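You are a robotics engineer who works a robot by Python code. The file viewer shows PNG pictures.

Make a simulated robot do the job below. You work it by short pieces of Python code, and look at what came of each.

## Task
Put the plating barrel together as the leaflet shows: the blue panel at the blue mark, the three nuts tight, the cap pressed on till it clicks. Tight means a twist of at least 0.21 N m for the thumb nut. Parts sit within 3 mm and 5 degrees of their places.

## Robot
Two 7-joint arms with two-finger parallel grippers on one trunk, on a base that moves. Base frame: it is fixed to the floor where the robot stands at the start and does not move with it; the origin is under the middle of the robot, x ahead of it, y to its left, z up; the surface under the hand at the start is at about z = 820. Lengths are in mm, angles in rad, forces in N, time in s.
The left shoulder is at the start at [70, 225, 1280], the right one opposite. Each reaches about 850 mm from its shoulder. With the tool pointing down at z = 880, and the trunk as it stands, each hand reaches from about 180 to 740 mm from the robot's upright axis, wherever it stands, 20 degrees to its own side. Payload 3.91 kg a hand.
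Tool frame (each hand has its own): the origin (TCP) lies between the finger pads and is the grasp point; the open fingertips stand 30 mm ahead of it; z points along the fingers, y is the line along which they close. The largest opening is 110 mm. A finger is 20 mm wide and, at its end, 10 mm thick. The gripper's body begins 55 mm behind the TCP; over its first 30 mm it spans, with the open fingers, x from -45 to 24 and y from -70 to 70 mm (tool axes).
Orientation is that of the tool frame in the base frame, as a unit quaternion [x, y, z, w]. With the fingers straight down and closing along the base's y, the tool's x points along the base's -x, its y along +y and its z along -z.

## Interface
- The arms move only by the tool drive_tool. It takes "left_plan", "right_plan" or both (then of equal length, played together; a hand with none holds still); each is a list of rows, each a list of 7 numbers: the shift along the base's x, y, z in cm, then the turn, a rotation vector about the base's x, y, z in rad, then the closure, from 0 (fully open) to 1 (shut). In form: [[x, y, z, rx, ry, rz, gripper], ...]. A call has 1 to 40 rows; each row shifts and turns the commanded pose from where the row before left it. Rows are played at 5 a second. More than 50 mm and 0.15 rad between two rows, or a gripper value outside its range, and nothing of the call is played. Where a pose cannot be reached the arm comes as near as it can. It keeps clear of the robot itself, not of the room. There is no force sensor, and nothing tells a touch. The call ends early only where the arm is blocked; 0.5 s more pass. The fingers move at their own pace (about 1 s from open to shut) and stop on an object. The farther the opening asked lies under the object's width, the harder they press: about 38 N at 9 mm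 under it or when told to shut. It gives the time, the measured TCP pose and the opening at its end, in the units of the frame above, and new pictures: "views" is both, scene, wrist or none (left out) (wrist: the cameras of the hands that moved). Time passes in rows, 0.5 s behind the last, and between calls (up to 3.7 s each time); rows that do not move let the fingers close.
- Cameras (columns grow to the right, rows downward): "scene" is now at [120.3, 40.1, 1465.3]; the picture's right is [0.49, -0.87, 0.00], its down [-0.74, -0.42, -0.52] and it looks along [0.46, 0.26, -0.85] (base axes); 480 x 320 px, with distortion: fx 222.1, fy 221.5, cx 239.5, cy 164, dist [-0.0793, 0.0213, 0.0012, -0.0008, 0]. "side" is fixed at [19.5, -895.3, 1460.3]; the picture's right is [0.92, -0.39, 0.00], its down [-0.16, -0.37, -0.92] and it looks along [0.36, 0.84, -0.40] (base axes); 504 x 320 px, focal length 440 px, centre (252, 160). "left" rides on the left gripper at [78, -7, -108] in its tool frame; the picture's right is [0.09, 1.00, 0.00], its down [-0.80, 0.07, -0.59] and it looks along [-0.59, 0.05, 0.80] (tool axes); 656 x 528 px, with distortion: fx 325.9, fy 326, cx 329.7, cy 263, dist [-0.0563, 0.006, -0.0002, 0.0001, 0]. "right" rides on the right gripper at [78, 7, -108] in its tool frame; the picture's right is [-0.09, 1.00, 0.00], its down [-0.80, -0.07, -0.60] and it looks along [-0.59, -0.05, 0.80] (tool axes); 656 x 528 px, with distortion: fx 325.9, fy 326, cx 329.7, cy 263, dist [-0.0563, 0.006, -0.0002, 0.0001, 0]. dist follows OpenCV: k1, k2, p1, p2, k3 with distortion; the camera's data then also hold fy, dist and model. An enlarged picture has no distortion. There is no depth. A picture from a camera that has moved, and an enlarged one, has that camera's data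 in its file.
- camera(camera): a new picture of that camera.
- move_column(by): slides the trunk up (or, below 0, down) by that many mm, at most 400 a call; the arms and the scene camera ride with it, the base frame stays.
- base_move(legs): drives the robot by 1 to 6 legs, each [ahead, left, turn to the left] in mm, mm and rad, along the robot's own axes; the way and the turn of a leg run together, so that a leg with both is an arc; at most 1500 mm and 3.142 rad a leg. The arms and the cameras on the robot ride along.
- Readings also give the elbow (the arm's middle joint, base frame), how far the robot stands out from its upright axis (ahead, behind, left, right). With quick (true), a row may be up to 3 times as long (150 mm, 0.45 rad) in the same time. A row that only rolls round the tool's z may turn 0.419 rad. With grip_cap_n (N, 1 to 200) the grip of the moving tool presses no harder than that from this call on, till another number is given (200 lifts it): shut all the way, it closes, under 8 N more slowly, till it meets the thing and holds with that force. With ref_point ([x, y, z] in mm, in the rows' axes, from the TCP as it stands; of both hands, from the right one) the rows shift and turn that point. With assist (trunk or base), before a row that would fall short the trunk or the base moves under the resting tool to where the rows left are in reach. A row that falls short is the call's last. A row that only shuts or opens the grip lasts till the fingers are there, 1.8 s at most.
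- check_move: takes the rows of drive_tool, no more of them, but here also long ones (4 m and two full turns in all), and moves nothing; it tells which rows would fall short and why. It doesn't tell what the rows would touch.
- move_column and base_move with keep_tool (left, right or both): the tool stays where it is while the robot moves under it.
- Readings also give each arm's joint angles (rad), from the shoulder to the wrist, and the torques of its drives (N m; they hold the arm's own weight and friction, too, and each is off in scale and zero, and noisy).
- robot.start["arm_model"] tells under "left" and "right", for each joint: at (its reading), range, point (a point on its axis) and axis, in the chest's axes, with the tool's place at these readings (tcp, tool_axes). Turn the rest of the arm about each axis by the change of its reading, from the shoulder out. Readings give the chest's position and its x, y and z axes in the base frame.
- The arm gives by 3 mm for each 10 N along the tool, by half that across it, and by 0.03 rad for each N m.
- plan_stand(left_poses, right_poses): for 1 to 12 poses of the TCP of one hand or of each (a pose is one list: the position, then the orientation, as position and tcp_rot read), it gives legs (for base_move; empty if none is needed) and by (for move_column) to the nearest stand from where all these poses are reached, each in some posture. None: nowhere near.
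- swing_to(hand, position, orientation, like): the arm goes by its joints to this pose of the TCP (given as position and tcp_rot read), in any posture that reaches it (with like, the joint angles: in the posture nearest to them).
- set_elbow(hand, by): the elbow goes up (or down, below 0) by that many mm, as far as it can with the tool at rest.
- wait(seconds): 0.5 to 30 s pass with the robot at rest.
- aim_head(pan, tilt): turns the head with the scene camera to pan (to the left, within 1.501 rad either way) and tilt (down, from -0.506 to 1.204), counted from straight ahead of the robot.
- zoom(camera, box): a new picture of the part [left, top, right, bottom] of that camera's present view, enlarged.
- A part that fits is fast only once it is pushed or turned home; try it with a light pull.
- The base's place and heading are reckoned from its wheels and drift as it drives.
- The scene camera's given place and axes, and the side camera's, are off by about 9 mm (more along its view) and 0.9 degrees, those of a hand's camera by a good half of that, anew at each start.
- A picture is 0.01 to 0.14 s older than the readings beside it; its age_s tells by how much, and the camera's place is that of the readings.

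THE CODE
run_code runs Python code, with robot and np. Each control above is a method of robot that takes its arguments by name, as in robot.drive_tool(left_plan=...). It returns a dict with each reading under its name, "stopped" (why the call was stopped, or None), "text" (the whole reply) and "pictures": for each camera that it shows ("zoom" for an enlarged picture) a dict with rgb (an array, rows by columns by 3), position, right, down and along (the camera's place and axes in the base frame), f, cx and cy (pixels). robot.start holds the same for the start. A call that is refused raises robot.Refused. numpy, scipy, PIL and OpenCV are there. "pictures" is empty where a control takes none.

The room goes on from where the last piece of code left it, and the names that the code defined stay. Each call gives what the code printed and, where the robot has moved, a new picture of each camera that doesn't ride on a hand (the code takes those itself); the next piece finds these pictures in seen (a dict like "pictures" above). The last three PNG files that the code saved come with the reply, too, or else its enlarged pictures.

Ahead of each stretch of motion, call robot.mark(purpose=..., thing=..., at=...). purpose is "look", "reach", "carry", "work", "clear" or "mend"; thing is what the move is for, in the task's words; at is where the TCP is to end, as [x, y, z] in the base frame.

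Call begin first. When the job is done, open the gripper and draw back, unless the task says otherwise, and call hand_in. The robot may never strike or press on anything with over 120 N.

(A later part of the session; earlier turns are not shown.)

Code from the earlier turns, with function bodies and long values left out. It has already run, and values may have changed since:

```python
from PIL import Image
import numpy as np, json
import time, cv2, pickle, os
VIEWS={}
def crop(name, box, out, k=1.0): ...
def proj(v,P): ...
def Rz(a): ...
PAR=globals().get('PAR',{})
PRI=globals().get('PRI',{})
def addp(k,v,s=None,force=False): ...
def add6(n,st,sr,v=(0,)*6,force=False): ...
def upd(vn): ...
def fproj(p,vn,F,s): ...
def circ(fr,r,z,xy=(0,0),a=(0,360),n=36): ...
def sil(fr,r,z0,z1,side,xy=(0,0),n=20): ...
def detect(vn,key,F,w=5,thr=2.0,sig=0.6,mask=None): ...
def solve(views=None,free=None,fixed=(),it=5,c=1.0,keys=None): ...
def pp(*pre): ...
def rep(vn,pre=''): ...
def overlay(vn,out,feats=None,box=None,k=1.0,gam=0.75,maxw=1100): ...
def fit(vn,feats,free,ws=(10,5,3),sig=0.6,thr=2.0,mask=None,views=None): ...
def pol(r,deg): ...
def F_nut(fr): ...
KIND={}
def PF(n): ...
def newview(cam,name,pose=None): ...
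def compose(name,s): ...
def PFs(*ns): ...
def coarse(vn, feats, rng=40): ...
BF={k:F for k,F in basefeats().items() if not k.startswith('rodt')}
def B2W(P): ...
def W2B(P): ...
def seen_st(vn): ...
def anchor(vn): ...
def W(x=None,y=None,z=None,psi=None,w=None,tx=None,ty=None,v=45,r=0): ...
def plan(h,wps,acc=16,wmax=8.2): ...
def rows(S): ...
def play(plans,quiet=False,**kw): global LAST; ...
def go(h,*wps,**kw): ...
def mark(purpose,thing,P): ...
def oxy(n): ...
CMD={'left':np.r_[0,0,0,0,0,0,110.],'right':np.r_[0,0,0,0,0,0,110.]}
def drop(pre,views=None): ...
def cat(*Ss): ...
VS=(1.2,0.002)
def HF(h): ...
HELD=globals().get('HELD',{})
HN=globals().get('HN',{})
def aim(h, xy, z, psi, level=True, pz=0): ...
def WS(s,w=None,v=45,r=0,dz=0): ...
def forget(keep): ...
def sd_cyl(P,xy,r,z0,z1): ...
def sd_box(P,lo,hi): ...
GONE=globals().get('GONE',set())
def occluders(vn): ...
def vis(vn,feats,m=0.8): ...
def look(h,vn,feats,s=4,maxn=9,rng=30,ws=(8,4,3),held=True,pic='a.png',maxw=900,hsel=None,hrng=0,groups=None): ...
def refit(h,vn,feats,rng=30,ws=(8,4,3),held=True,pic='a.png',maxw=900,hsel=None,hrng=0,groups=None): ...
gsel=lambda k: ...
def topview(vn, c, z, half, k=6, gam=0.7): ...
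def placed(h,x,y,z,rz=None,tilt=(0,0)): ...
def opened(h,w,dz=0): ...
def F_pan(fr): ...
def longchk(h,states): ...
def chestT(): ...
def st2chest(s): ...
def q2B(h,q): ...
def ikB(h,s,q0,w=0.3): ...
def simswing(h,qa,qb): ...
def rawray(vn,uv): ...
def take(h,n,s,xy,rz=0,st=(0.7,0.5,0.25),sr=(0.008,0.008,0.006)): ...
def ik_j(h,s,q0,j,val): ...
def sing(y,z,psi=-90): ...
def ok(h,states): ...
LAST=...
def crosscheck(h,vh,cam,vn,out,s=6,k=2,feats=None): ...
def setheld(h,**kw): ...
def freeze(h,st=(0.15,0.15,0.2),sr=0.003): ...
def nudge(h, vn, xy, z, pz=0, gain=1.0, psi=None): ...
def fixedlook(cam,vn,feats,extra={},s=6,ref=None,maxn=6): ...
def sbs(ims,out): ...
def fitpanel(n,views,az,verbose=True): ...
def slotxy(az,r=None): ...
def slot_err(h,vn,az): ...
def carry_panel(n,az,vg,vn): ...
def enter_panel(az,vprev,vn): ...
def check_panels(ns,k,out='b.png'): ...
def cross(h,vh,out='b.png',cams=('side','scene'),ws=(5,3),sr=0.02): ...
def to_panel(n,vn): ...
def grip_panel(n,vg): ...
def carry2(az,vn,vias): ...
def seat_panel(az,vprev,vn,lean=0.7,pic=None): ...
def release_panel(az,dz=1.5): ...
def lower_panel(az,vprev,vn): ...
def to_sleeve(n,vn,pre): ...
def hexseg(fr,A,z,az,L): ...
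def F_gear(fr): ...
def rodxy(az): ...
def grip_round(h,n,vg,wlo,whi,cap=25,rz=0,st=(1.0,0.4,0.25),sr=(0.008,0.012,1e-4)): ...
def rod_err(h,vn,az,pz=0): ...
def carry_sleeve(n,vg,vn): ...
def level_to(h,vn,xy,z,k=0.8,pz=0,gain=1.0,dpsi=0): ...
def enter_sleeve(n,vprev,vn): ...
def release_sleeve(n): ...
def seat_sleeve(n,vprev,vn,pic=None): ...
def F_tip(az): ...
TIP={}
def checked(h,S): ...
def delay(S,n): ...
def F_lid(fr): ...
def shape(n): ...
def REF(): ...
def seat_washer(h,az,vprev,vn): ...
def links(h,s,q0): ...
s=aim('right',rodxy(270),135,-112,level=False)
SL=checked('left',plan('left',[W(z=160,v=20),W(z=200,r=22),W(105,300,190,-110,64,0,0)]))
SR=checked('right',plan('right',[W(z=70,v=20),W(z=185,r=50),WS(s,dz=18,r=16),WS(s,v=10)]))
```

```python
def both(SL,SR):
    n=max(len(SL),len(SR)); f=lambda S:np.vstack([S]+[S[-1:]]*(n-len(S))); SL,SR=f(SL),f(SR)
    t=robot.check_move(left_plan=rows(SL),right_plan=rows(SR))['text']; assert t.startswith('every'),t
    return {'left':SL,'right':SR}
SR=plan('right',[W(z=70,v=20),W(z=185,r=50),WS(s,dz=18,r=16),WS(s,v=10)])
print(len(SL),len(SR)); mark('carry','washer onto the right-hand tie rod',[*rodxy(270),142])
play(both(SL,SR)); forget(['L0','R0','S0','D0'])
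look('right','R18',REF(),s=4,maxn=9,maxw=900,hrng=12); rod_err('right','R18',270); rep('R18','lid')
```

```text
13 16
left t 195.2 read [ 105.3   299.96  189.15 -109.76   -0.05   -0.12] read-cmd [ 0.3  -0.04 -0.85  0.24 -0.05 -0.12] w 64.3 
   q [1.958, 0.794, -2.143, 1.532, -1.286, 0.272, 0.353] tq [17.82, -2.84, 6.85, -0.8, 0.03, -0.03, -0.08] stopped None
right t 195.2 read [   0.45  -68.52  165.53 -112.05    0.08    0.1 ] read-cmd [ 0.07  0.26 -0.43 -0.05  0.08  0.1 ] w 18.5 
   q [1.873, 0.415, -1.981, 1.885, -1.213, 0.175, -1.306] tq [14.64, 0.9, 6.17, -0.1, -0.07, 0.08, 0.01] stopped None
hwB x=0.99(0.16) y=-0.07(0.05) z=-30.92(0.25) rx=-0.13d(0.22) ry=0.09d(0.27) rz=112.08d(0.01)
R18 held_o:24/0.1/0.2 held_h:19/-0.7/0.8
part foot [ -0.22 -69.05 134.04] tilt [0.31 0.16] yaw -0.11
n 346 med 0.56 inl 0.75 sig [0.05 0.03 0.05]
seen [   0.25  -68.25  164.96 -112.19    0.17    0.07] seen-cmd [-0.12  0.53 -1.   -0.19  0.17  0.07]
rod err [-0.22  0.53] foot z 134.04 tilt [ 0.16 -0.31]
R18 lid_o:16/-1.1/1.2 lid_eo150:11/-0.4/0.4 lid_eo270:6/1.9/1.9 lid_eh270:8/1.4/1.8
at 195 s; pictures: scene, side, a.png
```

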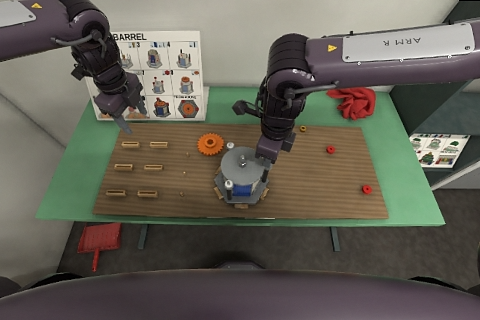

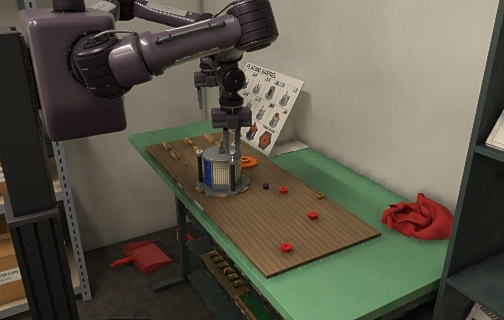

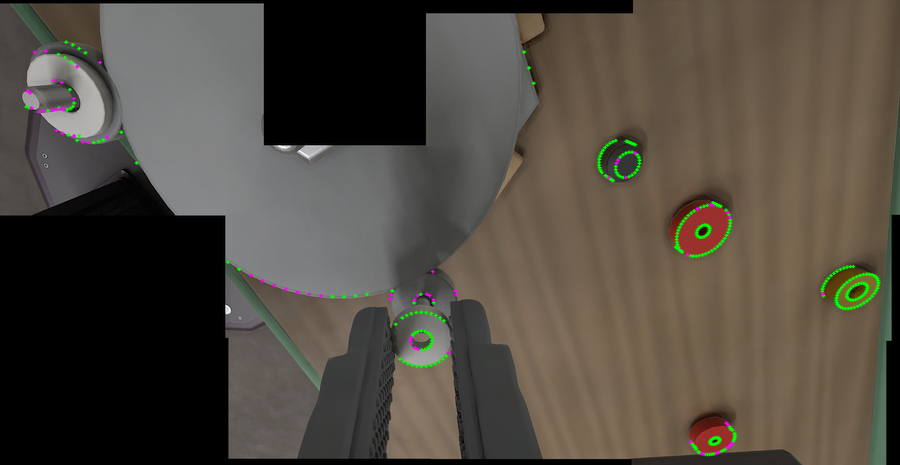

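```python
s=level_to('right','R18',rodxy(270),131,k=0.5); mark('work','washer onto the right-hand tie rod',[*rodxy(270),142])
go('right',WS(s,v=4),WS(s,dz=-7,v=4),quiet=True)
look('right','R19',REF(),s=4,maxn=9,maxw=700); rod_err('right','R19',270); rep('R19','tip'); rep('R19','lid')
```

```text
hwB x=1.02(0.16) y=-0.10(0.05) z=-30.94(0.25) rx=-0.10d(0.22) ry=0.13d(0.27) rz=112.08d(0.01)
R19 held_o:22/0.2/0.2 held_h:20/-0.8/0.8
part foot [  0.51 -70.08 125.71] tilt [0.24 0.33] yaw -0.1
n 330 med 0.45 inl 0.74 sig [0.07 0.02 0.05]
seen [   1.15  -69.22  156.65 -112.18    0.09    0.29] seen-cmd [ 0.71 -0.53  1.72  0.01  0.07  0.3 ]
rod err [ 0.51 -0.51] foot z 125.71 tilt [ 0.33 -0.24]
R19 tip150:20/-0.2/0.2
R19 lid_o:24/-0.4/1.4 lid_sr:2/0.1/0.1 lid_eo150:15/-0.7/1.4
at 196 s; pictures: scene, side, a.png
```

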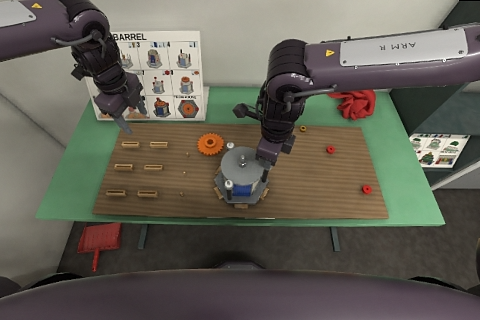

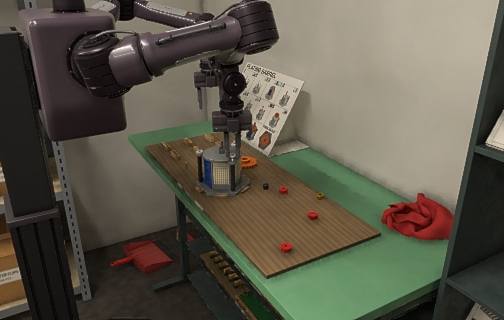

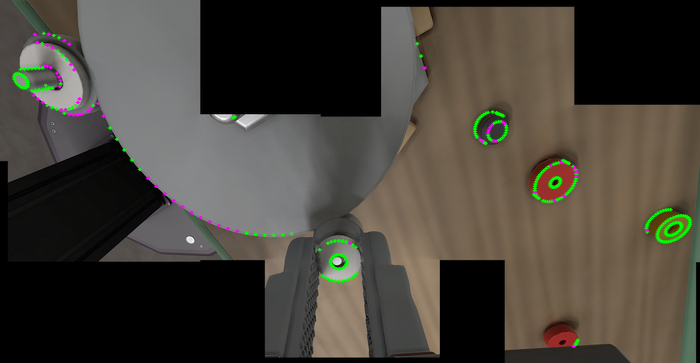

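```python
seat_washer('right',270,'R19','R20')
addp('nut_a',13.4,0.5)
_n=F_nut
def F_nut(fr):
    F={'h':circ(fr,'nut_h','nutH',n=20)}
    for az in range(0,360,30):
        f=hexseg(fr,'nut_a',lambda p:p['nutH']-0.2,az,2.4); f['s']=np.linspace(0,1,4)
        f['on']=lambda p,c,az=az:(c[:2]@np.array(pol(1,az)))<13
        F[f'f{az}']=f
    return F
mark('reach','thumb nut',[*oxy('nutA'),34])
play({'right':checked('right',plan('right',[W(z=160,v=20),W(z=195,r=20),W(*oxy('nutA'),170,-75,48,0,0,r=50),W(z=68,v=25)]))}); forget(['L0','R0','S0','D0'])
look('right','R21',PFs('nutA','cap','collar','nutB'),s=4,maxn=6,maxw=800)
Image.fromarray(topview('R21',oxy('nutA'),14.9,18,12)).save('b.png')
```

```text
hwB x=0.98(0.16) y=-0.10(0.05) z=-31.01(0.27) rx=-0.07d(0.22) ry=0.21d(0.31) rz=112.08d(0.01)
R20 held_o:18/0.3/0.3 held_h:13/-0.7/0.7
part foot [  0.34 -69.46 111.15] tilt [0.34 0.17] yaw -0.12
n 340 med 0.45 inl 0.78 sig [0.03 0.03 0.03]
seen [   0.91  -68.65  142.16 -112.2     0.12    0.18] seen-cmd [ 0.02  0.32  1.32 -0.01  0.03 -0.11]
rod err [0.34 0.11] foot z 111.15 tilt [ 0.17 -0.34]
right t 201.0 read [ 135.16 -140.73   65.46  -74.92   -0.15   -0.3 ] read-cmd [ 0.86  0.38 -2.54  0.08 -0.15 -0.3 ] w 48.0 
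   q [1.693, 0.319, -2.22, 1.286, -1.004, 0.267, -2.391] tq [18.58, 0.14, 5.22, -0.78, -0.05, 0.09, -0.02] stopped None
Traceback (most recent call last):
  File "code104", line 14, in <module>
    look('right','R21',PFs('nutA','cap','collar','nutB'),s=4,maxn=6,maxw=800)
    ~~~~^^^^^^^^^^^^^^^^^^^^^^^^^^^^^^^^^^^^^^^^^^^^^^^^^^^^^^^^^^^^^^^^^^^^^
TypeError: 'NoneType' object is not iterable
at 201 s; pictures: scene, side, z.png
```

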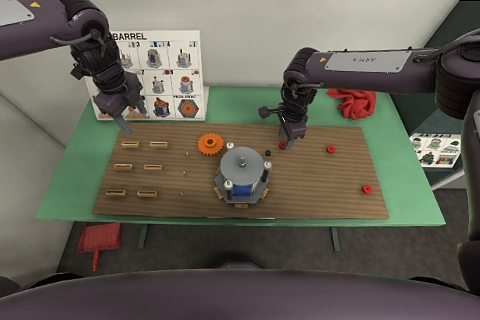

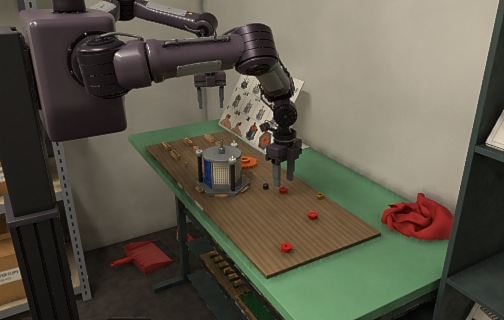

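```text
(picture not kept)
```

```python
def shape(n):
    if n=='lid': return [lambda P:sd_cyl(P,(0,0),59.5,8,15.5),lambda P:sd_cyl(P,(0,0),11,16,35),lambda P:sd_cyl(P,(0,0),5,35,58)]+[lambda P,a=a:sd_cyl(P,pol(69.6,a),12.4,8,15.9) for a in(30,150,270)]
    if n=='gold': return [lambda P:sd_cyl(P,(0,0),8.9,0,31),lambda P:sd_cyl(P,(0,0),11.8,31,44.5)]
    if n[0]=='P': return [lambda P:sd_box(P,(-2,-PAR['pan_w'],0),(2,PAR['pan_w'],PAR['panH']))]
    if n[0]=='s': return [lambda P:sd_cyl(P,(0,0),6.9,0,90.7)]
    if n[0]=='n': return [lambda P:sd_cyl(P,(0,0),13.7,3,14.9)]
    if n[0]=='w': return [lambda P:sd_cyl(P,(0,0),10,0,4.9)]
    if n=='collar': return [lambda P:sd_cyl(P,(0,0),11,0,11.9)]
    if n=='cap': return [lambda P:sd_cyl(P,(0,0),9,0,13.5),lambda P:sd_cyl(P,(0,0),5.8,13.5,16.5)]
    if n=='gear': return [lambda P:sd_cyl(P,(0,0),20,0,19.9),lambda P:sd_cyl(P,(0,0),45,0,10)]
look('right','R21',PFs('nutA','cap','collar','nutB'),s=4,maxn=6,maxw=800)
Image.fromarray(topview('R21',oxy('nutA'),14.9,18,12)).save('b.png')
```

```text
n 124 med 0.6 inl 0.69 sig [0.09 0.09 0.08]
seen [ 133.79 -140.74   65.38  -74.92   -0.1    -0.41] seen-cmd [-0.51  0.37 -2.62  0.08 -0.1  -0.41]
at 201 s; pictures: a.png, b.png
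```

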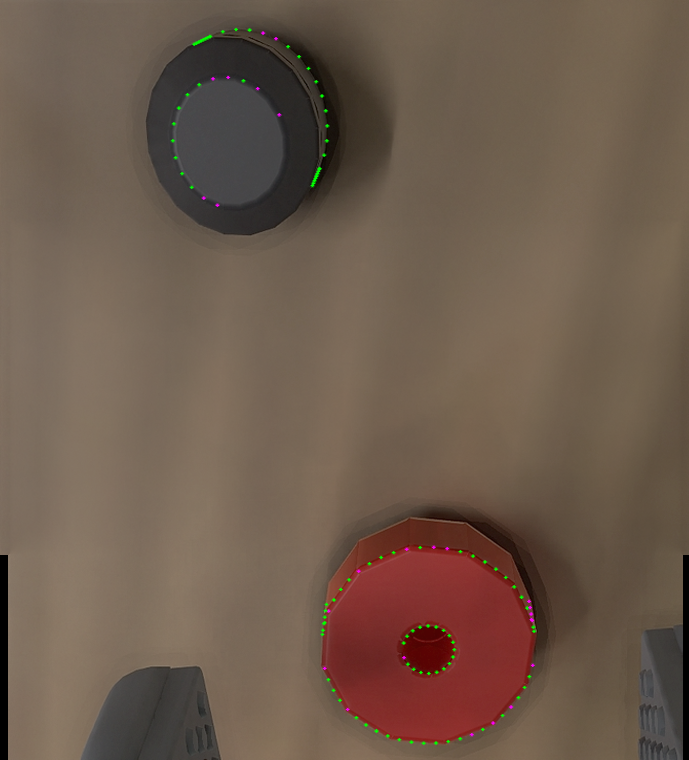

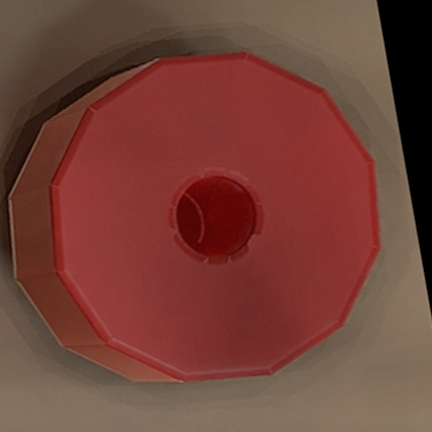

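```python
PAR['nut_a']=13.5; PRI['nut_a']=(13.5,0.2); addp('nutB0',4,2)
def F_nut(fr):
    F={'h':circ(fr,'nut_h','nutH',n=20)}
    for az in range(0,360,30):
        f=hexseg(fr,'nut_a',lambda p:p['nutH']-0.15,az,2.6); f['s']=np.linspace(0,1,5); f['on']=lambda p,c,az=az:(c[:2]@np.array(pol(1,az)))<10; F[f'f{az}']=f
        f=hexseg(fr,'nut_a','nutB0',az,2.6); f['s']=np.linspace(0,1,5); f['on']=lambda p,c,az=az:(c[:2]@np.array(pol(1,az)))>25; F[f'b{az}']=f
    return F
KIND['nutA']=F_nut; PAR['onutA.rz']=np.radians(3.2); PRI['onutA.rz']=(np.radians(3.2),0.1); drop('nutA_')
fit('R21',{k:f for k,f in vis('R21',PF('nutA')).items() if '_b' not in k},lambda n:n.startswith('R21') or n in('onutA.rz','nut_a'),ws=(4,3))
fit('R21',{k:f for k,f in vis('R21',PF('nutA')).items() if '_b' in k},lambda n:n=='nutB0',ws=(8,4,3))
pp('onutA','nut_a','nutB0'); rep('R21','nutA')
def nut_psi(n,near):
    p=np.degrees(PAR['o'+n+'.rz'])-90; return p+30*np.round((near-p)/30)
anchor('R21'); psi=nut_psi('nutA',-62); print(psi)
play({'right':checked('right',plan('right',[W(*oxy('nutA'),50,psi,42,0,0,v=10),W(z=34.5,v=7)]))})
look('right','R22',PFs('nutA','cap'),s=4,maxn=4,maxw=700)
```

```text
onutA x=134.30(0.17) y=-141.11(0.17) z=0.00(0.01) rx=0.00d(0.01) ry=-0.00d(0.01) rz=4.28d(0.44)
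nut_a =13.53(0.02)
nutB0 =4.85(0.06)
R21 nutA_h:19/-0.3/0.3 nutA_f0:5/0.1/0.1 nutA_f180:5/-0.0/0.1 nutA_f210:5/-0.0/0.0 nutA_f240:5/0.0/0.0 nutA_f270:5/0.1/0.1 nutA_f300:5/0.0/0.0 nutA_f330:5/-0.1/0.1 nutA_b30:5/-0.1/0.1 nutA_b60:5/-0.1/0.1 nutA_b90:5/0.0/0.0 nutA_b120:5/0.0/0.0 nutA_b150:5/-0.0/0.1
seen [ 133.84 -140.72   65.35  -74.87   -0.08   -0.41] seen-cmd [-0.46  0.39 -2.65  0.13 -0.08 -0.41] seen-read [-1.32  0.01 -0.11  0.05  0.07 -0.11]
-55.71994745594951
right t 203.0 read [ 133.54 -140.66   34.36  -55.45    0.04    0.14] read-cmd [-0.77  0.45 -0.14  0.27  0.04  0.14] w 41.9 
   q [1.663, 0.265, -2.313, 1.236, -0.901, 0.302, -2.697] tq [18.55, 0.64, 4.9, -0.97, -0.09, 0.04, 0.0] stopped None
n 125 med 0.45 inl 0.77 sig [0.04 0.04 0.04]
seen [ 134.36 -141.42   34.43  -55.64   -0.04    0.03] seen-cmd [ 0.05 -0.31 -0.07  0.08 -0.04  0.03]
at 203 s; pictures: scene, side, a.png
```

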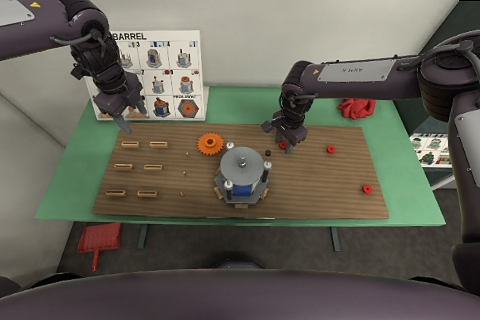

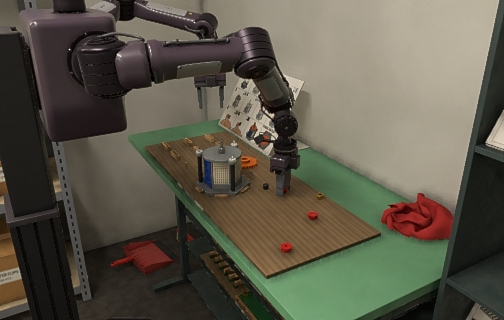

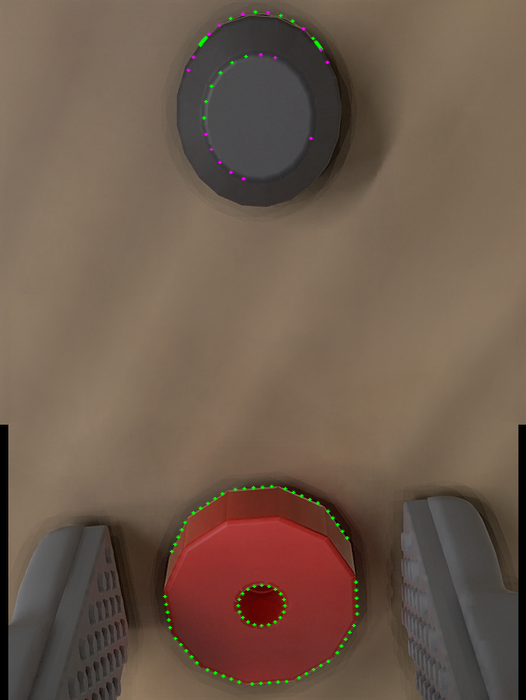

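```python
def REF():
    F={k:f for k,f in BF.items() if k.startswith(('wo','pl')) and k!='wo180'}
    F.update(PFs(*[k for k in ['gear','wA','wB','wC','nutA','nutB','nutC','collar','lid'] if k not in HELD.values() and k not in GONE]))
    for n in('s1','s2','s3'): F.update({k:f for k,f in PF(n).items() if k.endswith(('_sl','_sr','_b'))})
    for az in(30,150,270):
        xy=lambda p,az=az:pol(p['rodR'],az)
        for sd in(-1,1): F[f'rod{az}{sd}']=sil('B','rod_r',117,127,sd,xy,n=8)
    F.update(TIP); return F
grip_round('right','nutA','R22',24.5,28.5,cap=18,rz=PAR['onutA.rz'],st=(0.7,0.4,0.2),sr=(0.004,0.006,0.03))
s=aim('right',rodxy(30),136,-32,level=False)
mark('carry','thumb nut onto the far tie rod',[*rodxy(30),164])
play({'right':checked('right',plan('right',[W(z=70,v=20),W(z=205,r=45),WS(s,dz=32,r=24),WS(s,v=12)]))})
look('right','R23',REF(),s=4,maxn=12,maxw=1100,hrng=12); rod_err('right','R23',30); rep('R23')
```

```text
seen [ 134.36 -141.42   34.43  -55.64   -0.04    0.03] seen-cmd [ 0.05 -0.31 -0.07  0.08 -0.04  0.03] seen-read [ 0.82 -0.76  0.06 -0.19 -0.08 -0.1 ]
w 25.9
hnutA x=-0.29(0.00) y=0.03(0.00) z=-34.43(0.00) rx=0.05d(0.00) ry=0.01d(0.00) rz=59.92d(0.00)
right t 208.2 read [ 60.89  34.88 171.26 -31.82   0.31   0.29] read-cmd [0.41 0.28 0.83 0.18 0.31 0.29] w 26.0 
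   q [1.934, 0.0, -2.101, 1.449, -1.077, 0.424, -2.693] tq [16.27, 2.34, 5.61, -1.75, -0.12, 0.15, 0.0] stopped None
hnutA x=-0.17(0.08) y=-0.09(0.04) z=-34.67(0.10) rx=-0.01d(0.19) ry=0.20d(0.22) rz=61.80d(0.40)
R23 held_h:20/-0.4/0.4 held_f0:3/-0.2/0.2 held_b60:3/1.5/1.5 held_b90:5/0.1/0.1 held_b120:5/-0.3/0.3 held_b150:5/0.2/0.2 held_b180:3/-0.1/0.1 held_f210:5/0.4/2.3 held_f240:3/-0.3/0.3 held_f270:5/0.0/0.0 held_f300:5/0.5/0.5 held_f330:5/0.0/0.1
part foot [ 60.89  35.59 136.15] tilt [0.39 0.72] yaw 29.88
n 332 med 0.48 inl 0.68 sig [0.02 0.03 0.03]
seen [ 61.41  35.4  170.81 -31.93   0.29   0.55] seen-cmd [0.93 0.79 0.39 0.07 0.29 0.55]
rod err [0.64 0.8 ] foot z 136.15 tilt [ 0.72 -0.39]
R23 wo60:5/-0.0/0.2 wo120:4/-2.2/2.2 pl60:12/0.8/0.8 gear_o:48/0.3/0.3 gear_x0:8/0.0/0.0 gear_x60:8/-0.1/0.1 gear_x120:8/-0.1/0.1 gear_x180:8/0.0/0.0 gear_x240:8/-0.1/0.1 gear_x300:8/-0.2/0.2 wA_o:18/0.4/1.3 wB_o:35/-0.1/1.8 wB_h:15/-1.5/1.5 nutC_o:5/1.4/1.4 nutC_o2:12/0.3/0.4 nutC_sr:5/0.2/0.2 lid_o:32/-0.4/1.0 lid_sl:7/-0.7/0.7 lid_sr:7/-0.4/0.4 lid_eo30:11/1.4/1.4 lid_eo270:10/0.5/0.8 s1_b:3/-2.2/2.2 s3_sr:15/0.7/0.9 s3_b:5/1.0/1.0 rod270-1:8/0.0/0.0 rod2701:8/0.3/0.3 tip270:19/-0.1/0.4 held_h:20/-0.4/0.4 held_f0:3/-0.2/0.2 held_b60:3/1.5/1.5 held_b90:5/0.1/0.1 held_b120:5/-0.3/0.3 held_b150:5/0.2/0.2 held_b180:3/-0.1/0.1 held_f210:5/0.4/2.3 held_f240:3/-0.3/0.3 held_f270:5/0.0/0.0 held_f300:5/0.5/0.5 held_f330:5/0.0/0.1
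at 208 s; pictures: scene, side, a.png
```

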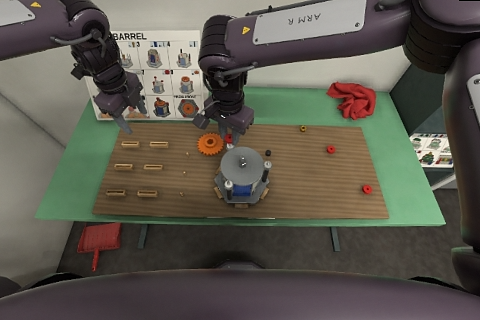

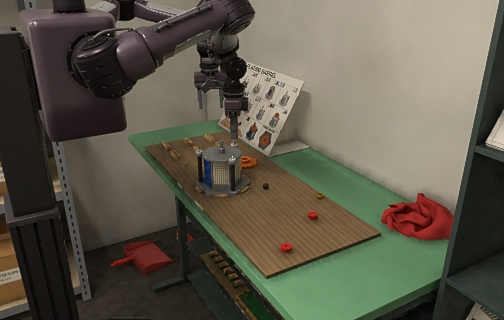

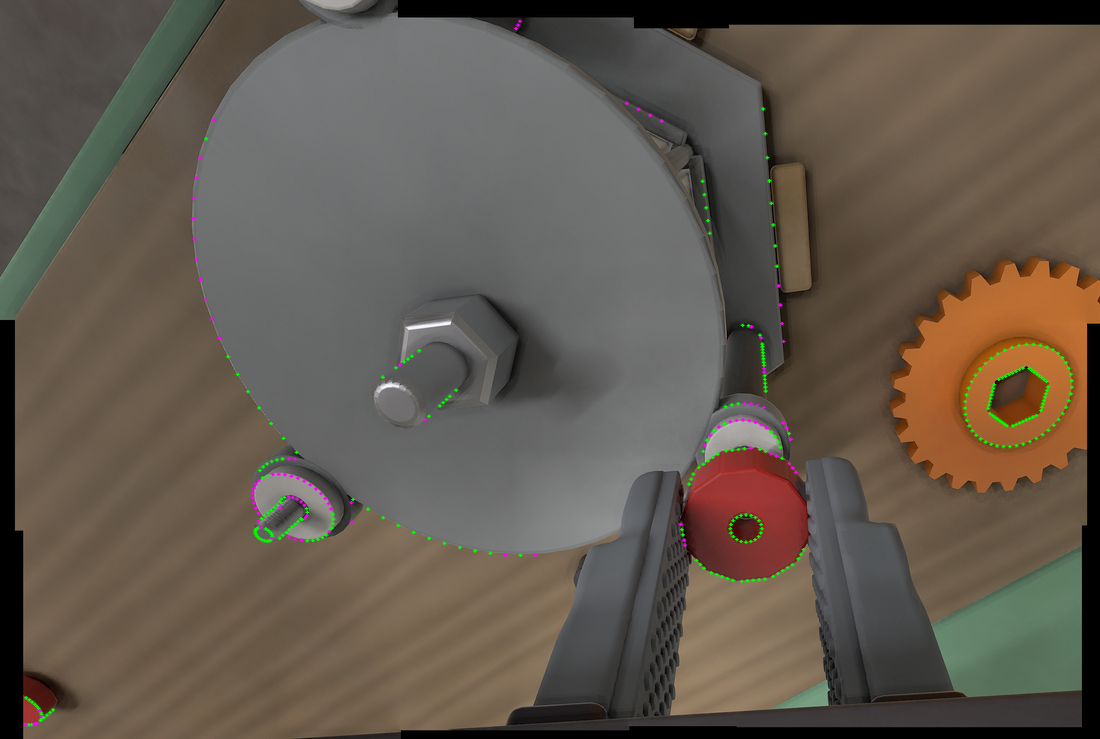

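```python
vs=['L49','L50','L54','L55','R18','R19','R20','R23']
for n in('gear','nutB','nutC','collar','cap'):
    for a in 'xy': PRI[f'o{n}.{a}']=(PAR[f'o{n}.{a}'],0.4)
for n in('s1','s2','s3'):
    for a in 'xy': PRI[f'o{n}.{a}']=(PAR[f'o{n}.{a}'],0.4)
drop('cap_',vs); drop('nutA_',vs)
fr_=lambda n:n.split('.')[0] in vs+['olid','owA','owB','owC','os1','os2','os3','ogear','onutB','onutC','ocollar'] or n in('lid_r','lidH')
solve(vs,fr_,it=4,c=1.5,keys=lambda k:not k[1].startswith('held')); solve(vs,fr_,it=3,c=0.8,keys=lambda k:not k[1].startswith('held'))
pp('olid','owA','owB','owC','ogear','ocollar','onutB','lid_r','lidH')
refit('right','R23',REF(),rng=0,ws=(4,3),pic=None); rod_err('right','R23',30); rep('R23','lid'); rep('R23','w')
```

```text
olid x=0.32(0.03) y=-0.03(0.02) z=94.98(0.05) rx=-0.16d(0.04) ry=-0.14d(0.04) rz=0.11d(0.02)
owA x=60.25(0.13) y=34.78(0.11) z=110.79(0.29) rx=0.14d(0.56) ry=-0.07d(0.56) rz=0.00d(0.06)
owB x=0.08(0.05) y=-69.25(0.24) z=110.64(0.24) rx=0.09d(0.35) ry=-0.28d(0.40) rz=-0.00d(0.06)
owC x=-60.28(0.14) y=34.72(0.07) z=110.61(0.19) rx=-0.04d(0.37) ry=0.04d(0.34) rz=0.00d(0.06)
ogear x=137.94(0.04) y=108.33(0.04) z=-0.00(0.01) rx=0.00d(0.01) ry=-0.00d(0.01) rz=-9.21d(0.20)
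ocollar x=212.45(0.08) y=-221.55(0.11) z=-0.00(0.01) rx=-0.00d(0.01) ry=-0.00d(0.01) rz=0.00d(0.06)
onutB x=121.78(0.09) y=-305.52(0.15) z=0.00(0.01) rx=0.00d(0.01) ry=0.00d(0.01) rz=-0.00d(0.06)
lid_r =59.85(0.16)
lidH =14.97(0.25)
hnutA x=-0.16(0.08) y=-0.10(0.04) z=-34.68(0.10) rx=-0.02d(0.19) ry=0.18d(0.22) rz=61.74d(0.40)
R23 held_h:20/-0.4/0.4 held_f0:3/-0.3/0.3 held_b60:4/1.4/1.4 held_b90:5/0.1/0.1 held_b120:5/-0.2/0.2 held_b150:5/0.2/0.2 held_b180:3/-0.0/0.1 held_f210:5/0.3/2.3 held_f240:3/-0.2/0.2 held_f270:5/0.1/0.1 held_f300:5/0.5/0.5 held_f330:5/-0.0/0.1
part foot [ 60.74  35.63 136.27] tilt [0.4 0.6] yaw 29.88
n 346 med 0.29 inl 0.78 sig [0.02 0.03 0.03]
seen [ 61.19  35.43 170.94 -31.87   0.32   0.44] seen-cmd [0.71 0.83 0.52 0.13 0.32 0.44]
rod err [0.49 0.85] foot z 136.27 tilt [ 0.6 -0.4]
R23 lid_o:32/0.5/1.4 lid_sl:7/-0.4/0.4 lid_sr:7/-0.1/0.2 lid_eo30:16/0.9/0.9 lid_eo270:15/0.9/1.0
R23 wo60:5/-0.4/0.4 wo120:4/-2.2/2.2 wA_o:18/0.6/1.1 wB_o:35/0.1/0.2 wB_h:16/-0.5/0.5
at 208 s; pictures: z.png
```

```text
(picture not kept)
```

```python
s=level_to('right','R23',rodxy(30),131,k=0.8); mark('work','thumb nut onto the far tie rod',[*rodxy(30),160])
go('right',WS(s,v=4),WS(s,dz=-5.5,v=3))
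look('right','R24',REF(),s=4,maxn=8,maxw=700); rod_err('right','R24',30)
```

```text
right t 209.5 read [ 61.96  35.46 158.76 -31.82  -0.31  -0.1 ] read-cmd [ 1.54  0.68 -1.42  0.05 -0.31 -0.06] w 26.0 
   q [1.916, -0.01, -2.115, 1.445, -1.068, 0.401, -2.69] tq [16.3, 2.8, 5.51, -1.43, -0.02, 0.11, 0.01] stopped None
hnutA x=-0.19(0.07) y=-0.07(0.04) z=-34.65(0.09) rx=-0.00d(0.19) ry=0.29d(0.23) rz=61.44d(0.39)
R24 held_h:20/-0.3/0.3 held_f0:3/-0.2/0.2 held_b60:4/0.7/0.9 held_b90:5/0.0/0.0 held_b120:5/0.1/0.1 held_b150:5/0.1/0.1 held_b180:3/-0.1/0.1 held_f210:5/2.4/2.6 held_f240:3/-0.3/0.3 held_f270:5/0.1/0.1 held_f300:5/0.8/0.8 held_f330:5/-0.0/0.0
part foot [ 60.81  34.79 125.34] tilt [-0.12  0.24] yaw 29.57
n 309 med 0.3 inl 0.78 sig [0.02 0.03 0.02]
seen [ 61.    34.92 159.99 -31.86  -0.27  -0.01] seen-cmd [ 0.58  0.14 -0.18  0.   -0.27  0.03]
rod err [0.56 0.01] foot z 125.34 tilt [0.24 0.12]
at 209 s; pictures: scene, side, a.png
```

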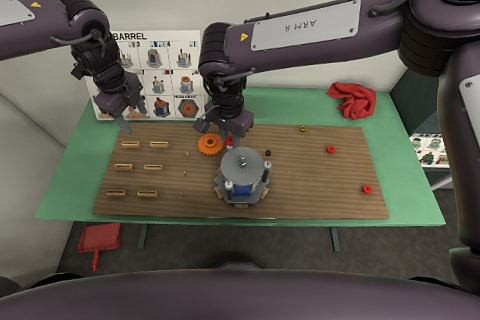

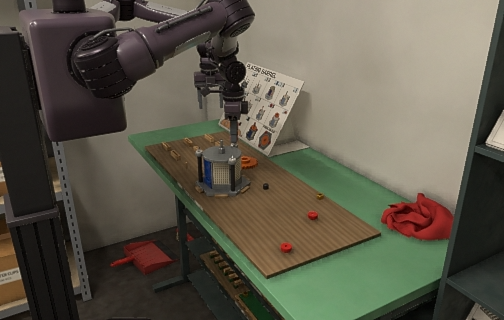

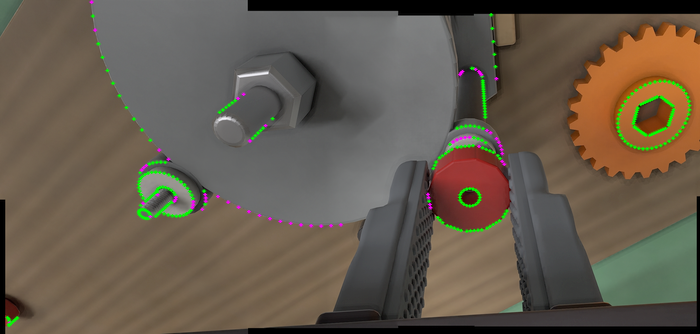

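```python
s=level_to('right','R24',rodxy(30),120.3,k=0,gain=0.7)
go('right',WS(s,v=3))
look('right','R25',REF(),s=3,maxn=6,pic=None); rod_err('right','R25',30)
```

```text
right t 210.3 read [ 60.55  34.61 154.16 -31.7   -0.31  -0.1 ] read-cmd [-0.06 -0.3  -0.79  0.16 -0.04 -0.09] w 25.3 
   q [1.908, -0.01, -2.119, 1.447, -1.061, 0.393, -2.686] tq [16.31, 2.44, 5.77, -1.43, -0.27, 0.51, -0.01] stopped None
hnutA x=0.17(0.09) y=-0.06(0.04) z=-34.50(0.12) rx=0.01d(0.20) ry=0.29d(0.25) rz=66.64d(0.57)
R25 held_h:20/-0.3/0.3 held_f0:3/-0.3/0.3 held_b60:3/-0.1/0.1 held_b90:5/-0.0/0.8 held_b120:5/0.5/1.1 held_b150:5/0.2/0.3 held_b180:5/-0.3/0.5 held_f240:3/-0.0/0.3 held_f270:5/0.2/0.2 held_f300:5/0.4/0.4 held_f330:5/0.0/0.2
part foot [ 60.33  34.59 120.21] tilt [0.04 0.44] yaw 34.81
n 314 med 0.35 inl 0.74 sig [0.02 0.07 0.03]
seen [ 60.34  34.81 154.71 -31.83  -0.12   0.2 ] seen-cmd [-0.27 -0.11 -0.24  0.04  0.15  0.21]
rod err [ 0.08 -0.19] foot z 120.21 tilt [ 0.44 -0.04]
at 210 s; pictures: scene, side, z.png
```

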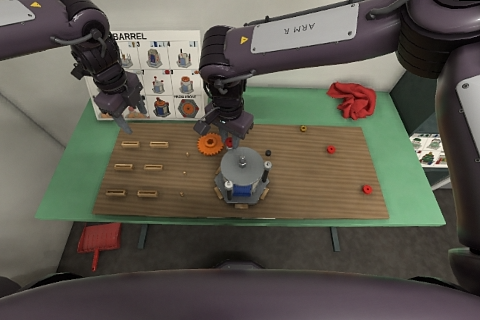

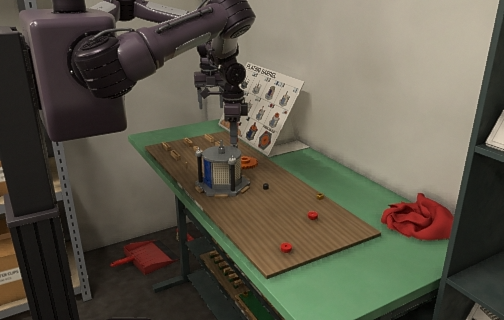

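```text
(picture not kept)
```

```python
s=level_to('right','R25',rodxy(30),116.5,k=0.5,gain=0.5)
go('right',WS(s,v=3))
look('right','R26',REF(),s=3,maxn=6,pic='a.png',maxw=700); rod_err('right','R26',30)
```

```text
right t 210.9 read [ 60.35  34.64 154.16 -31.7   -0.31  -0.47] read-cmd [ 0.18 -0.28  3.16  0.12 -0.17 -0.44] w 25.3 
   q [1.908, -0.014, -2.119, 1.449, -1.061, 0.386, -2.683] tq [13.06, 1.03, 4.38, -0.6, 0.02, 0.42, -0.03] stopped None
hnutA x=0.28(0.09) y=-0.05(0.05) z=-34.70(0.12) rx=0.04d(0.21) ry=0.48d(0.26) rz=66.69d(0.59)
R26 held_h:20/-0.2/0.2 held_f0:3/-0.2/0.2 held_b60:4/-0.2/0.2 held_b90:5/0.2/0.2 held_b120:5/0.6/0.6 held_b150:5/0.1/0.2 held_f240:4/-0.1/0.3 held_f270:5/0.3/0.3 held_f300:5/0.6/0.6 held_f330:5/0.2/0.3
part foot [ 60.52  34.55 120.01] tilt [0.08 0.15] yaw 34.86
n 314 med 0.39 inl 0.75 sig [0.03 0.07 0.03]
seen [ 60.17  34.87 154.7  -31.83  -0.2   -0.23] seen-cmd [ 0.   -0.04  3.7  -0.   -0.06 -0.21]
rod err [ 0.27 -0.23] foot z 120.01 tilt [ 0.15 -0.08]
at 211 s; pictures: scene, side, a.png
```

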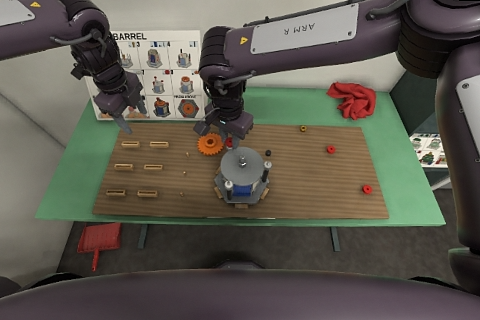

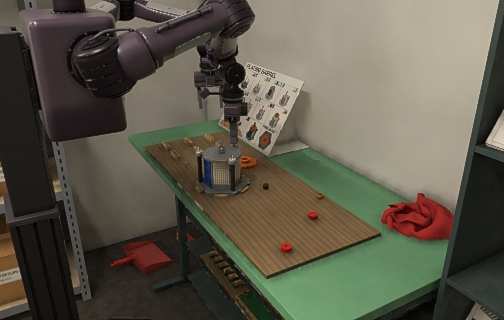

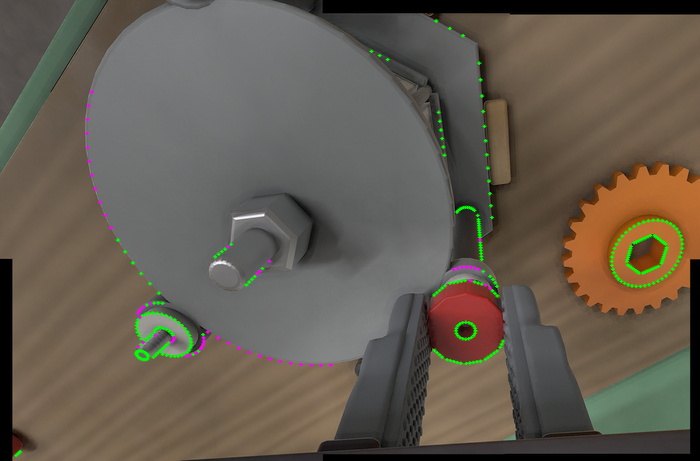

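```python
def roll(h,deg,step=20,dz=0,ease=True):
    n=max(1,int(np.ceil(abs(deg)/step))); w=np.ones(n+(2 if ease and n>1 and step>9 else 0))
    if len(w)>n: w[0]=w[-1]=0.45
    u=np.r_[0,np.cumsum(w)/w.sum()]; s0=CMD[h].copy(); S=[]
    for a in u:
        s=s0.copy(); s[3]+=deg*a; s[4:6]=Rz(np.radians(deg*a))[:2,:2]@s0[4:6]; s[2]+=dz*a; S.append(s)
    return np.array(S)
def nutstate(vn,az,pic=None,maxn=6):
    h='right'; n=HN[h]; PRI[n+'.rz']=(PAR[n+'.rz'],0.1)
    look(h,vn,REF(),s=3,maxn=maxn,pic=pic,maxw=700); rod_err(h,vn,az)
    print('press %.2f'%(seen_st(vn)[2]-CMD[h][2]),'j7 tq',LAST['right_joint torques'][6],'j7',LAST['right_joint angles'][6],'w',LAST['right_grip_width'])
mark('work','thumb nut',CMD['right'][:3])
S=roll('right',-90)
try: print(robot.check_move(right_plan=rows(S))['text']); play({'right':S})
except robot.Refused as e: print(e); play({'right':roll('right',-90,8.2)})
nutstate('R27',30,'a.png')
```

```text
every row is in reach
right t 212.7 read [  60.87   34.78  153.86 -121.94   -0.53    0.3 ] read-cmd [ 0.7  -0.13  2.86 -0.11 -0.5   0.16] w 25.3 
   q [1.785, 0.024, -1.97, 1.382, -1.229, 0.281, -1.218] tq [13.7, 1.29, 5.25, -0.03, 0.15, 0.14, 0.06] stopped None
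hnutA x=0.24(0.09) y=-0.06(0.04) z=-34.62(0.12) rx=0.06d(0.21) ry=0.36d(0.26) rz=67.89d(0.57)
R27 held_h:20/-0.4/0.4 held_f0:3/-0.1/0.1 held_b60:4/0.1/0.1 held_b90:5/0.2/1.3 held_b120:5/0.1/0.1 held_b150:5/0.0/0.2 held_f240:4/0.0/0.1 held_f270:5/0.2/0.2 held_f300:5/0.3/0.3 held_f330:5/0.0/0.0
part foot [ 60.44  34.79 119.48] tilt [-0.26 -0.  ] yaw -53.92
n 234 med 0.46 inl 0.73 sig [0.08 0.06 0.07]
seen [  60.76   35.29  154.1  -121.81   -0.54    0.24] seen-cmd [ 0.6   0.37  3.09  0.01 -0.52  0.1 ]
rod err [0.19 0.  ] foot z 119.48 tilt [-0.    0.26]
press 3.09 j7 tq 0.06 j7 -1.218 w 25.3
at 213 s; pictures: scene, side, a.png
```

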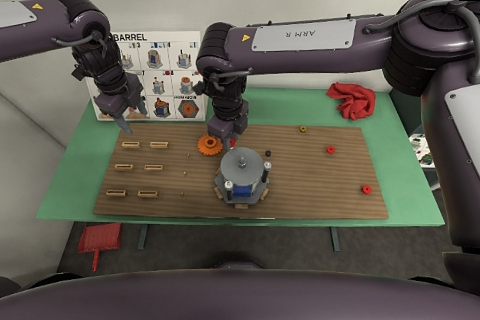

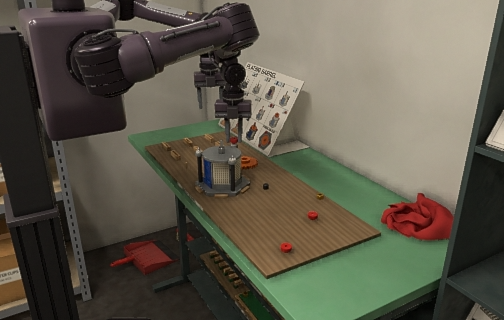

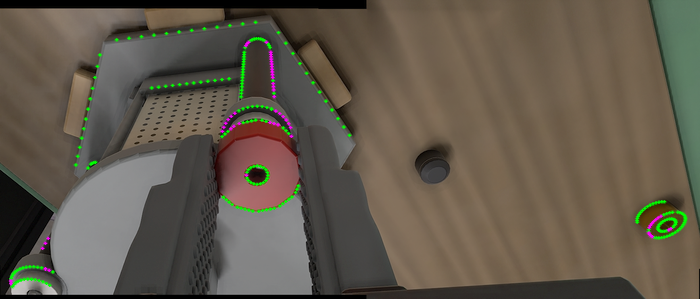

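```python
play({'right':checked('right',roll('right',-228,22))})
nutstate('R28',30,'a.png')
```

```text
right t 215.7 read [  60.07   35.68  153.36 -350.31    0.23   -0.76] read-cmd [-0.1   0.76  2.36 -0.48  0.33 -0.64] w 25.3 
   q [1.724, 0.065, -1.873, 1.395, -1.302, 0.182, 2.74] tq [13.93, 0.99, 5.98, 0.0, -0.05, 0.42, 0.04] stopped None
hnutA x=0.48(0.10) y=-0.14(0.05) z=-35.06(0.13) rx=0.02d(0.21) ry=0.73d(0.26) rz=68.38d(0.65)
R28 held_h:20/-0.3/0.3 held_f0:3/-0.7/0.7 held_b60:4/0.8/0.8 held_b90:5/0.2/0.2 held_b120:5/0.8/0.8 held_b150:5/1.4/1.4 held_f240:4/0.2/0.3 held_f270:5/0.7/0.7 held_f300:5/0.7/0.7 held_f330:5/0.4/0.4
part foot [ 62.39  32.47 117.35] tilt [-0.26 -0.54] yaw 77.95
n 194 med 0.9 inl 0.54 sig [0.03 0.05 0.1 ]
seen [  61.12   32.63  152.39 -350.43   -0.16   -1.27] seen-cmd [ 0.96 -2.28  1.38 -0.6  -0.06 -1.16]
rod err [ 2.14 -2.31] foot z 117.35 tilt [-0.54  0.26]
press 1.38 j7 tq 0.04 j7 2.74 w 25.3
at 216 s; pictures: scene, side, a.png
```

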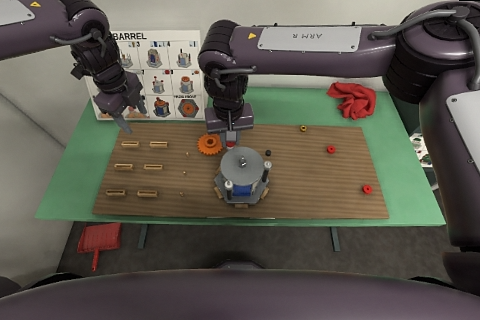

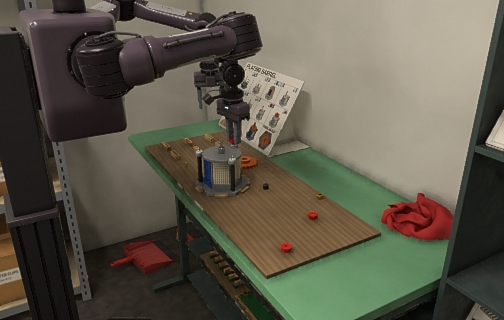

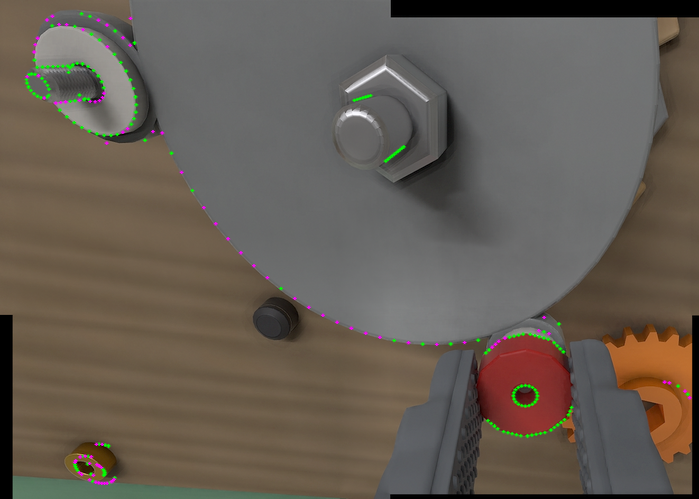

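```python
addp('stubt_r',4.0,0.5); PAR['stubH']=58; PRI['stubH']=(58,2); addp('lhex_a',10,0.3); addp('lhexH',34,3)
def F_hub(fr):
    F={'st':circ(fr,'stubt_r','stubH',n=24)}
    for sd in(-1,1):
        def fn(p,c,z,sd=sd):
            cs=np.array([pol((p['lhex_a']-0.05)/np.cos(np.pi/6),a) for a in range(0,360,60)]); d=cs-c[:2]; m=-c[:2]
            q=cs[np.argmax(sd*np.arctan2(m[0]*d[:,1]-m[1]*d[:,0],d@m))]; return np.stack([np.full(len(z),q[0]),np.full(len(z),q[1]),z],-1)
        F[f'hx{sd}']=dict(fr=fr,fn=fn,s=np.linspace(18,32,8),ds=0.1,on=lambda p,c:np.hypot(*c[:2])>25)
    for az in range(30,360,60):
        f=hexseg(fr,'lhex_a','earH',az,4.5); f['on']=lambda p,c,az=az:(c[:2]@np.array(pol(1,az)))>20; F[f'hb{az}']=f
    return F
_l2=F_lid
def F_lid(fr): return {**_l2(fr),**F_hub(fr)}
KIND['lid']=F_lid
for vn in('R23','R24','R26'): print(coarse(vn,{'a':PF('lid')['lid_st']},20))
for w in(10,5,3):
    for vn in('R23','R24','R26'):
        for k,f in vis(vn,{k:f for k,f in PF('lid').items() if k[4:6] in('st','hx','hb')}).items(): detect(vn,k,f,w if 'st' in k else 3)
    solve(['R23','R24','R26'],lambda n:n in('stubt_r','stubH','lhex_a'),keys=lambda k:k[1].startswith('lid'),c=max(0.8,w/3))
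pp('stubt_r','stubH','lhex_a'); rep('R23','lid')
def GR(): return [PFs('gear'),PFs('collar'),PFs('nutB'),PFs('nutC'),{k:f for k,f in PF('lid').items() if k[4:6] in('st','hx','hb','sl','sr')},PFs('wA'),PFs('wB'),PFs('wC')]
add6('R28',*VS,force=True); upd('R28'); overlay('R28','b.png',vis('R28',REF()),maxw=800)
refit('right','R28',REF(),groups=[g for g in GR() if not any(k.split('_')[0] in list(HELD.values())+list(GONE) for k in g)],maxw=800); rod_err('right','R28',30)
```

```text
[ 0. -1.]
[ 1. -1.]
[-2. -5.]
stubt_r =4.05(0.02)
stubH =58.08(0.03)
lhex_a =10.05(0.01)
R23 lid_o:32/0.5/1.4 lid_sl:7/-0.4/0.4 lid_sr:7/-0.1/0.2 lid_eo30:16/0.9/0.9 lid_eo270:15/0.9/1.0 lid_st:24/0.3/1.1 lid_hx-1:7/-1.2/1.2 lid_hx1:7/-0.9/0.9 lid_hb30:8/0.9/0.9 lid_hb90:8/-0.2/0.2 lid_hb150:8/-1.2/1.2
hnutA x=0.52(0.10) y=-0.13(0.05) z=-35.09(0.13) rx=0.03d(0.21) ry=0.68d(0.26) rz=68.77d(0.65)
R28 held_h:20/-0.2/0.2 held_f0:3/-0.6/0.6 held_b60:4/0.8/0.8 held_b90:5/0.0/0.1 held_b120:5/0.7/0.7 held_b150:5/1.3/1.3 held_f240:4/0.1/0.2 held_f270:5/0.7/0.7 held_f300:5/0.8/0.8 held_f330:5/0.5/0.5
part foot [ 60.99  34.43 119.14] tilt [ 0.12 -0.17] yaw 79.06
n 299 med 0.97 inl 0.52 sig [0.02 0.02 0.07]
seen [  59.95   34.33  154.22 -349.71    0.21   -0.84] seen-cmd [-0.22 -0.58  3.22  0.12  0.3  -0.73]
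rod err [ 0.74 -0.36] foot z 119.14 tilt [-0.17 -0.12]
at 216 s; pictures: b.png, a.png
```

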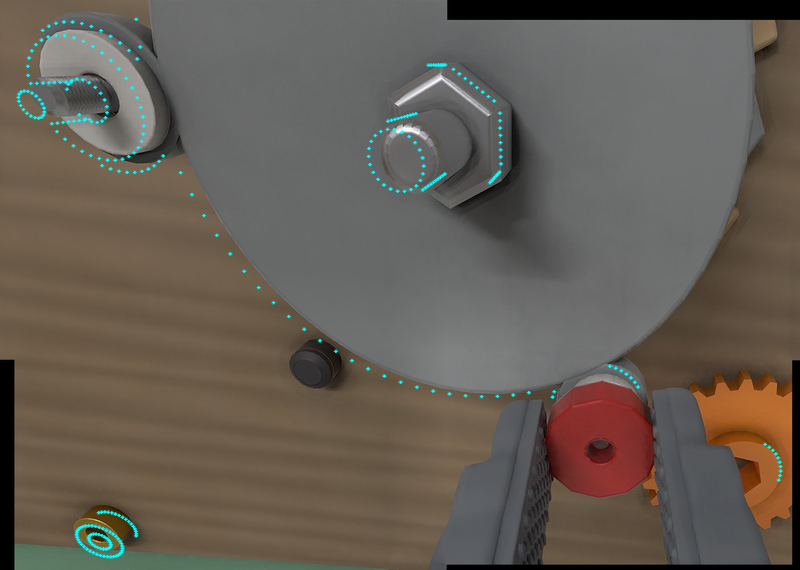

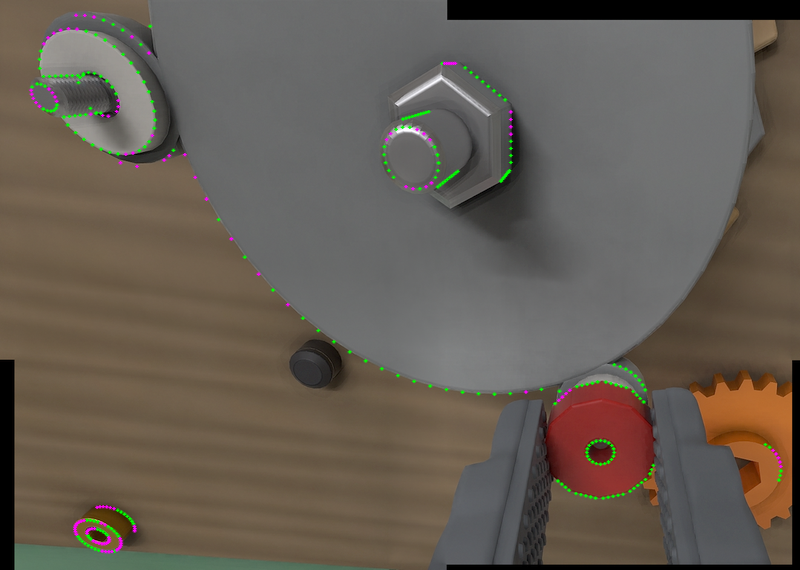

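```python
def nut_side(az,out='b.png',k=5):
    v=newview('side','Dp','D0'); c=B2W([*rodxy(az),122]); v['f'],v['cx'],v['cy']=440.,252.,160.; uv=proj('Dp',c)
    v['tiles']=[robot.zoom(camera='side',box=[float(uv[0]-42),float(uv[1]-26.67),float(uv[0]+42),float(uv[1]+26.67)])['pictures']['zoom']]; compose('Dp',6)
    uv=proj('Dp',c); im=np.array(Image.fromarray(v['rgb']).crop((int(uv[0]-50),int(uv[1]-45),int(uv[0]+50),int(uv[1]+45))).resize((100*k,90*k),Image.BICUBIC).point(lambda x:int(255*(x/255)**0.6)))
    cam=W2B(v['pc']); d=(cam[:2]-rodxy(az)); d/=np.linalg.norm(d); t=np.array([-d[1],d[0]])
    for z in range(110,137,2):
        q=(proj('Dp',B2W([*(rodxy(az)+17*t),z]))-[int(uv[0]-50),int(uv[1]-45)]+0.5)*k; cv2.line(im,(int(q[0]),int(q[1])),(int(q[0]+(14 if z%10==0 else 6)),int(q[1])),(0,255,255),1)
        if z%10==0: cv2.putText(im,str(z),(int(q[0]+16),int(q[1]+4)),0,0.4,(0,255,255),1)
    Image.fromarray(im).save(out); return im
nut_side(30)
v=VIEWS['R28']; c=fproj(PAR,'R28',HF('right')['held_h'],np.array([0.,180])).mean(0)
crop('R28',(int(c[0]-90),int(c[1]-130),int(c[0]+90),int(c[1]+70)),'a.png',3)
```

```text
at 216 s; pictures: b.png, a.png
```

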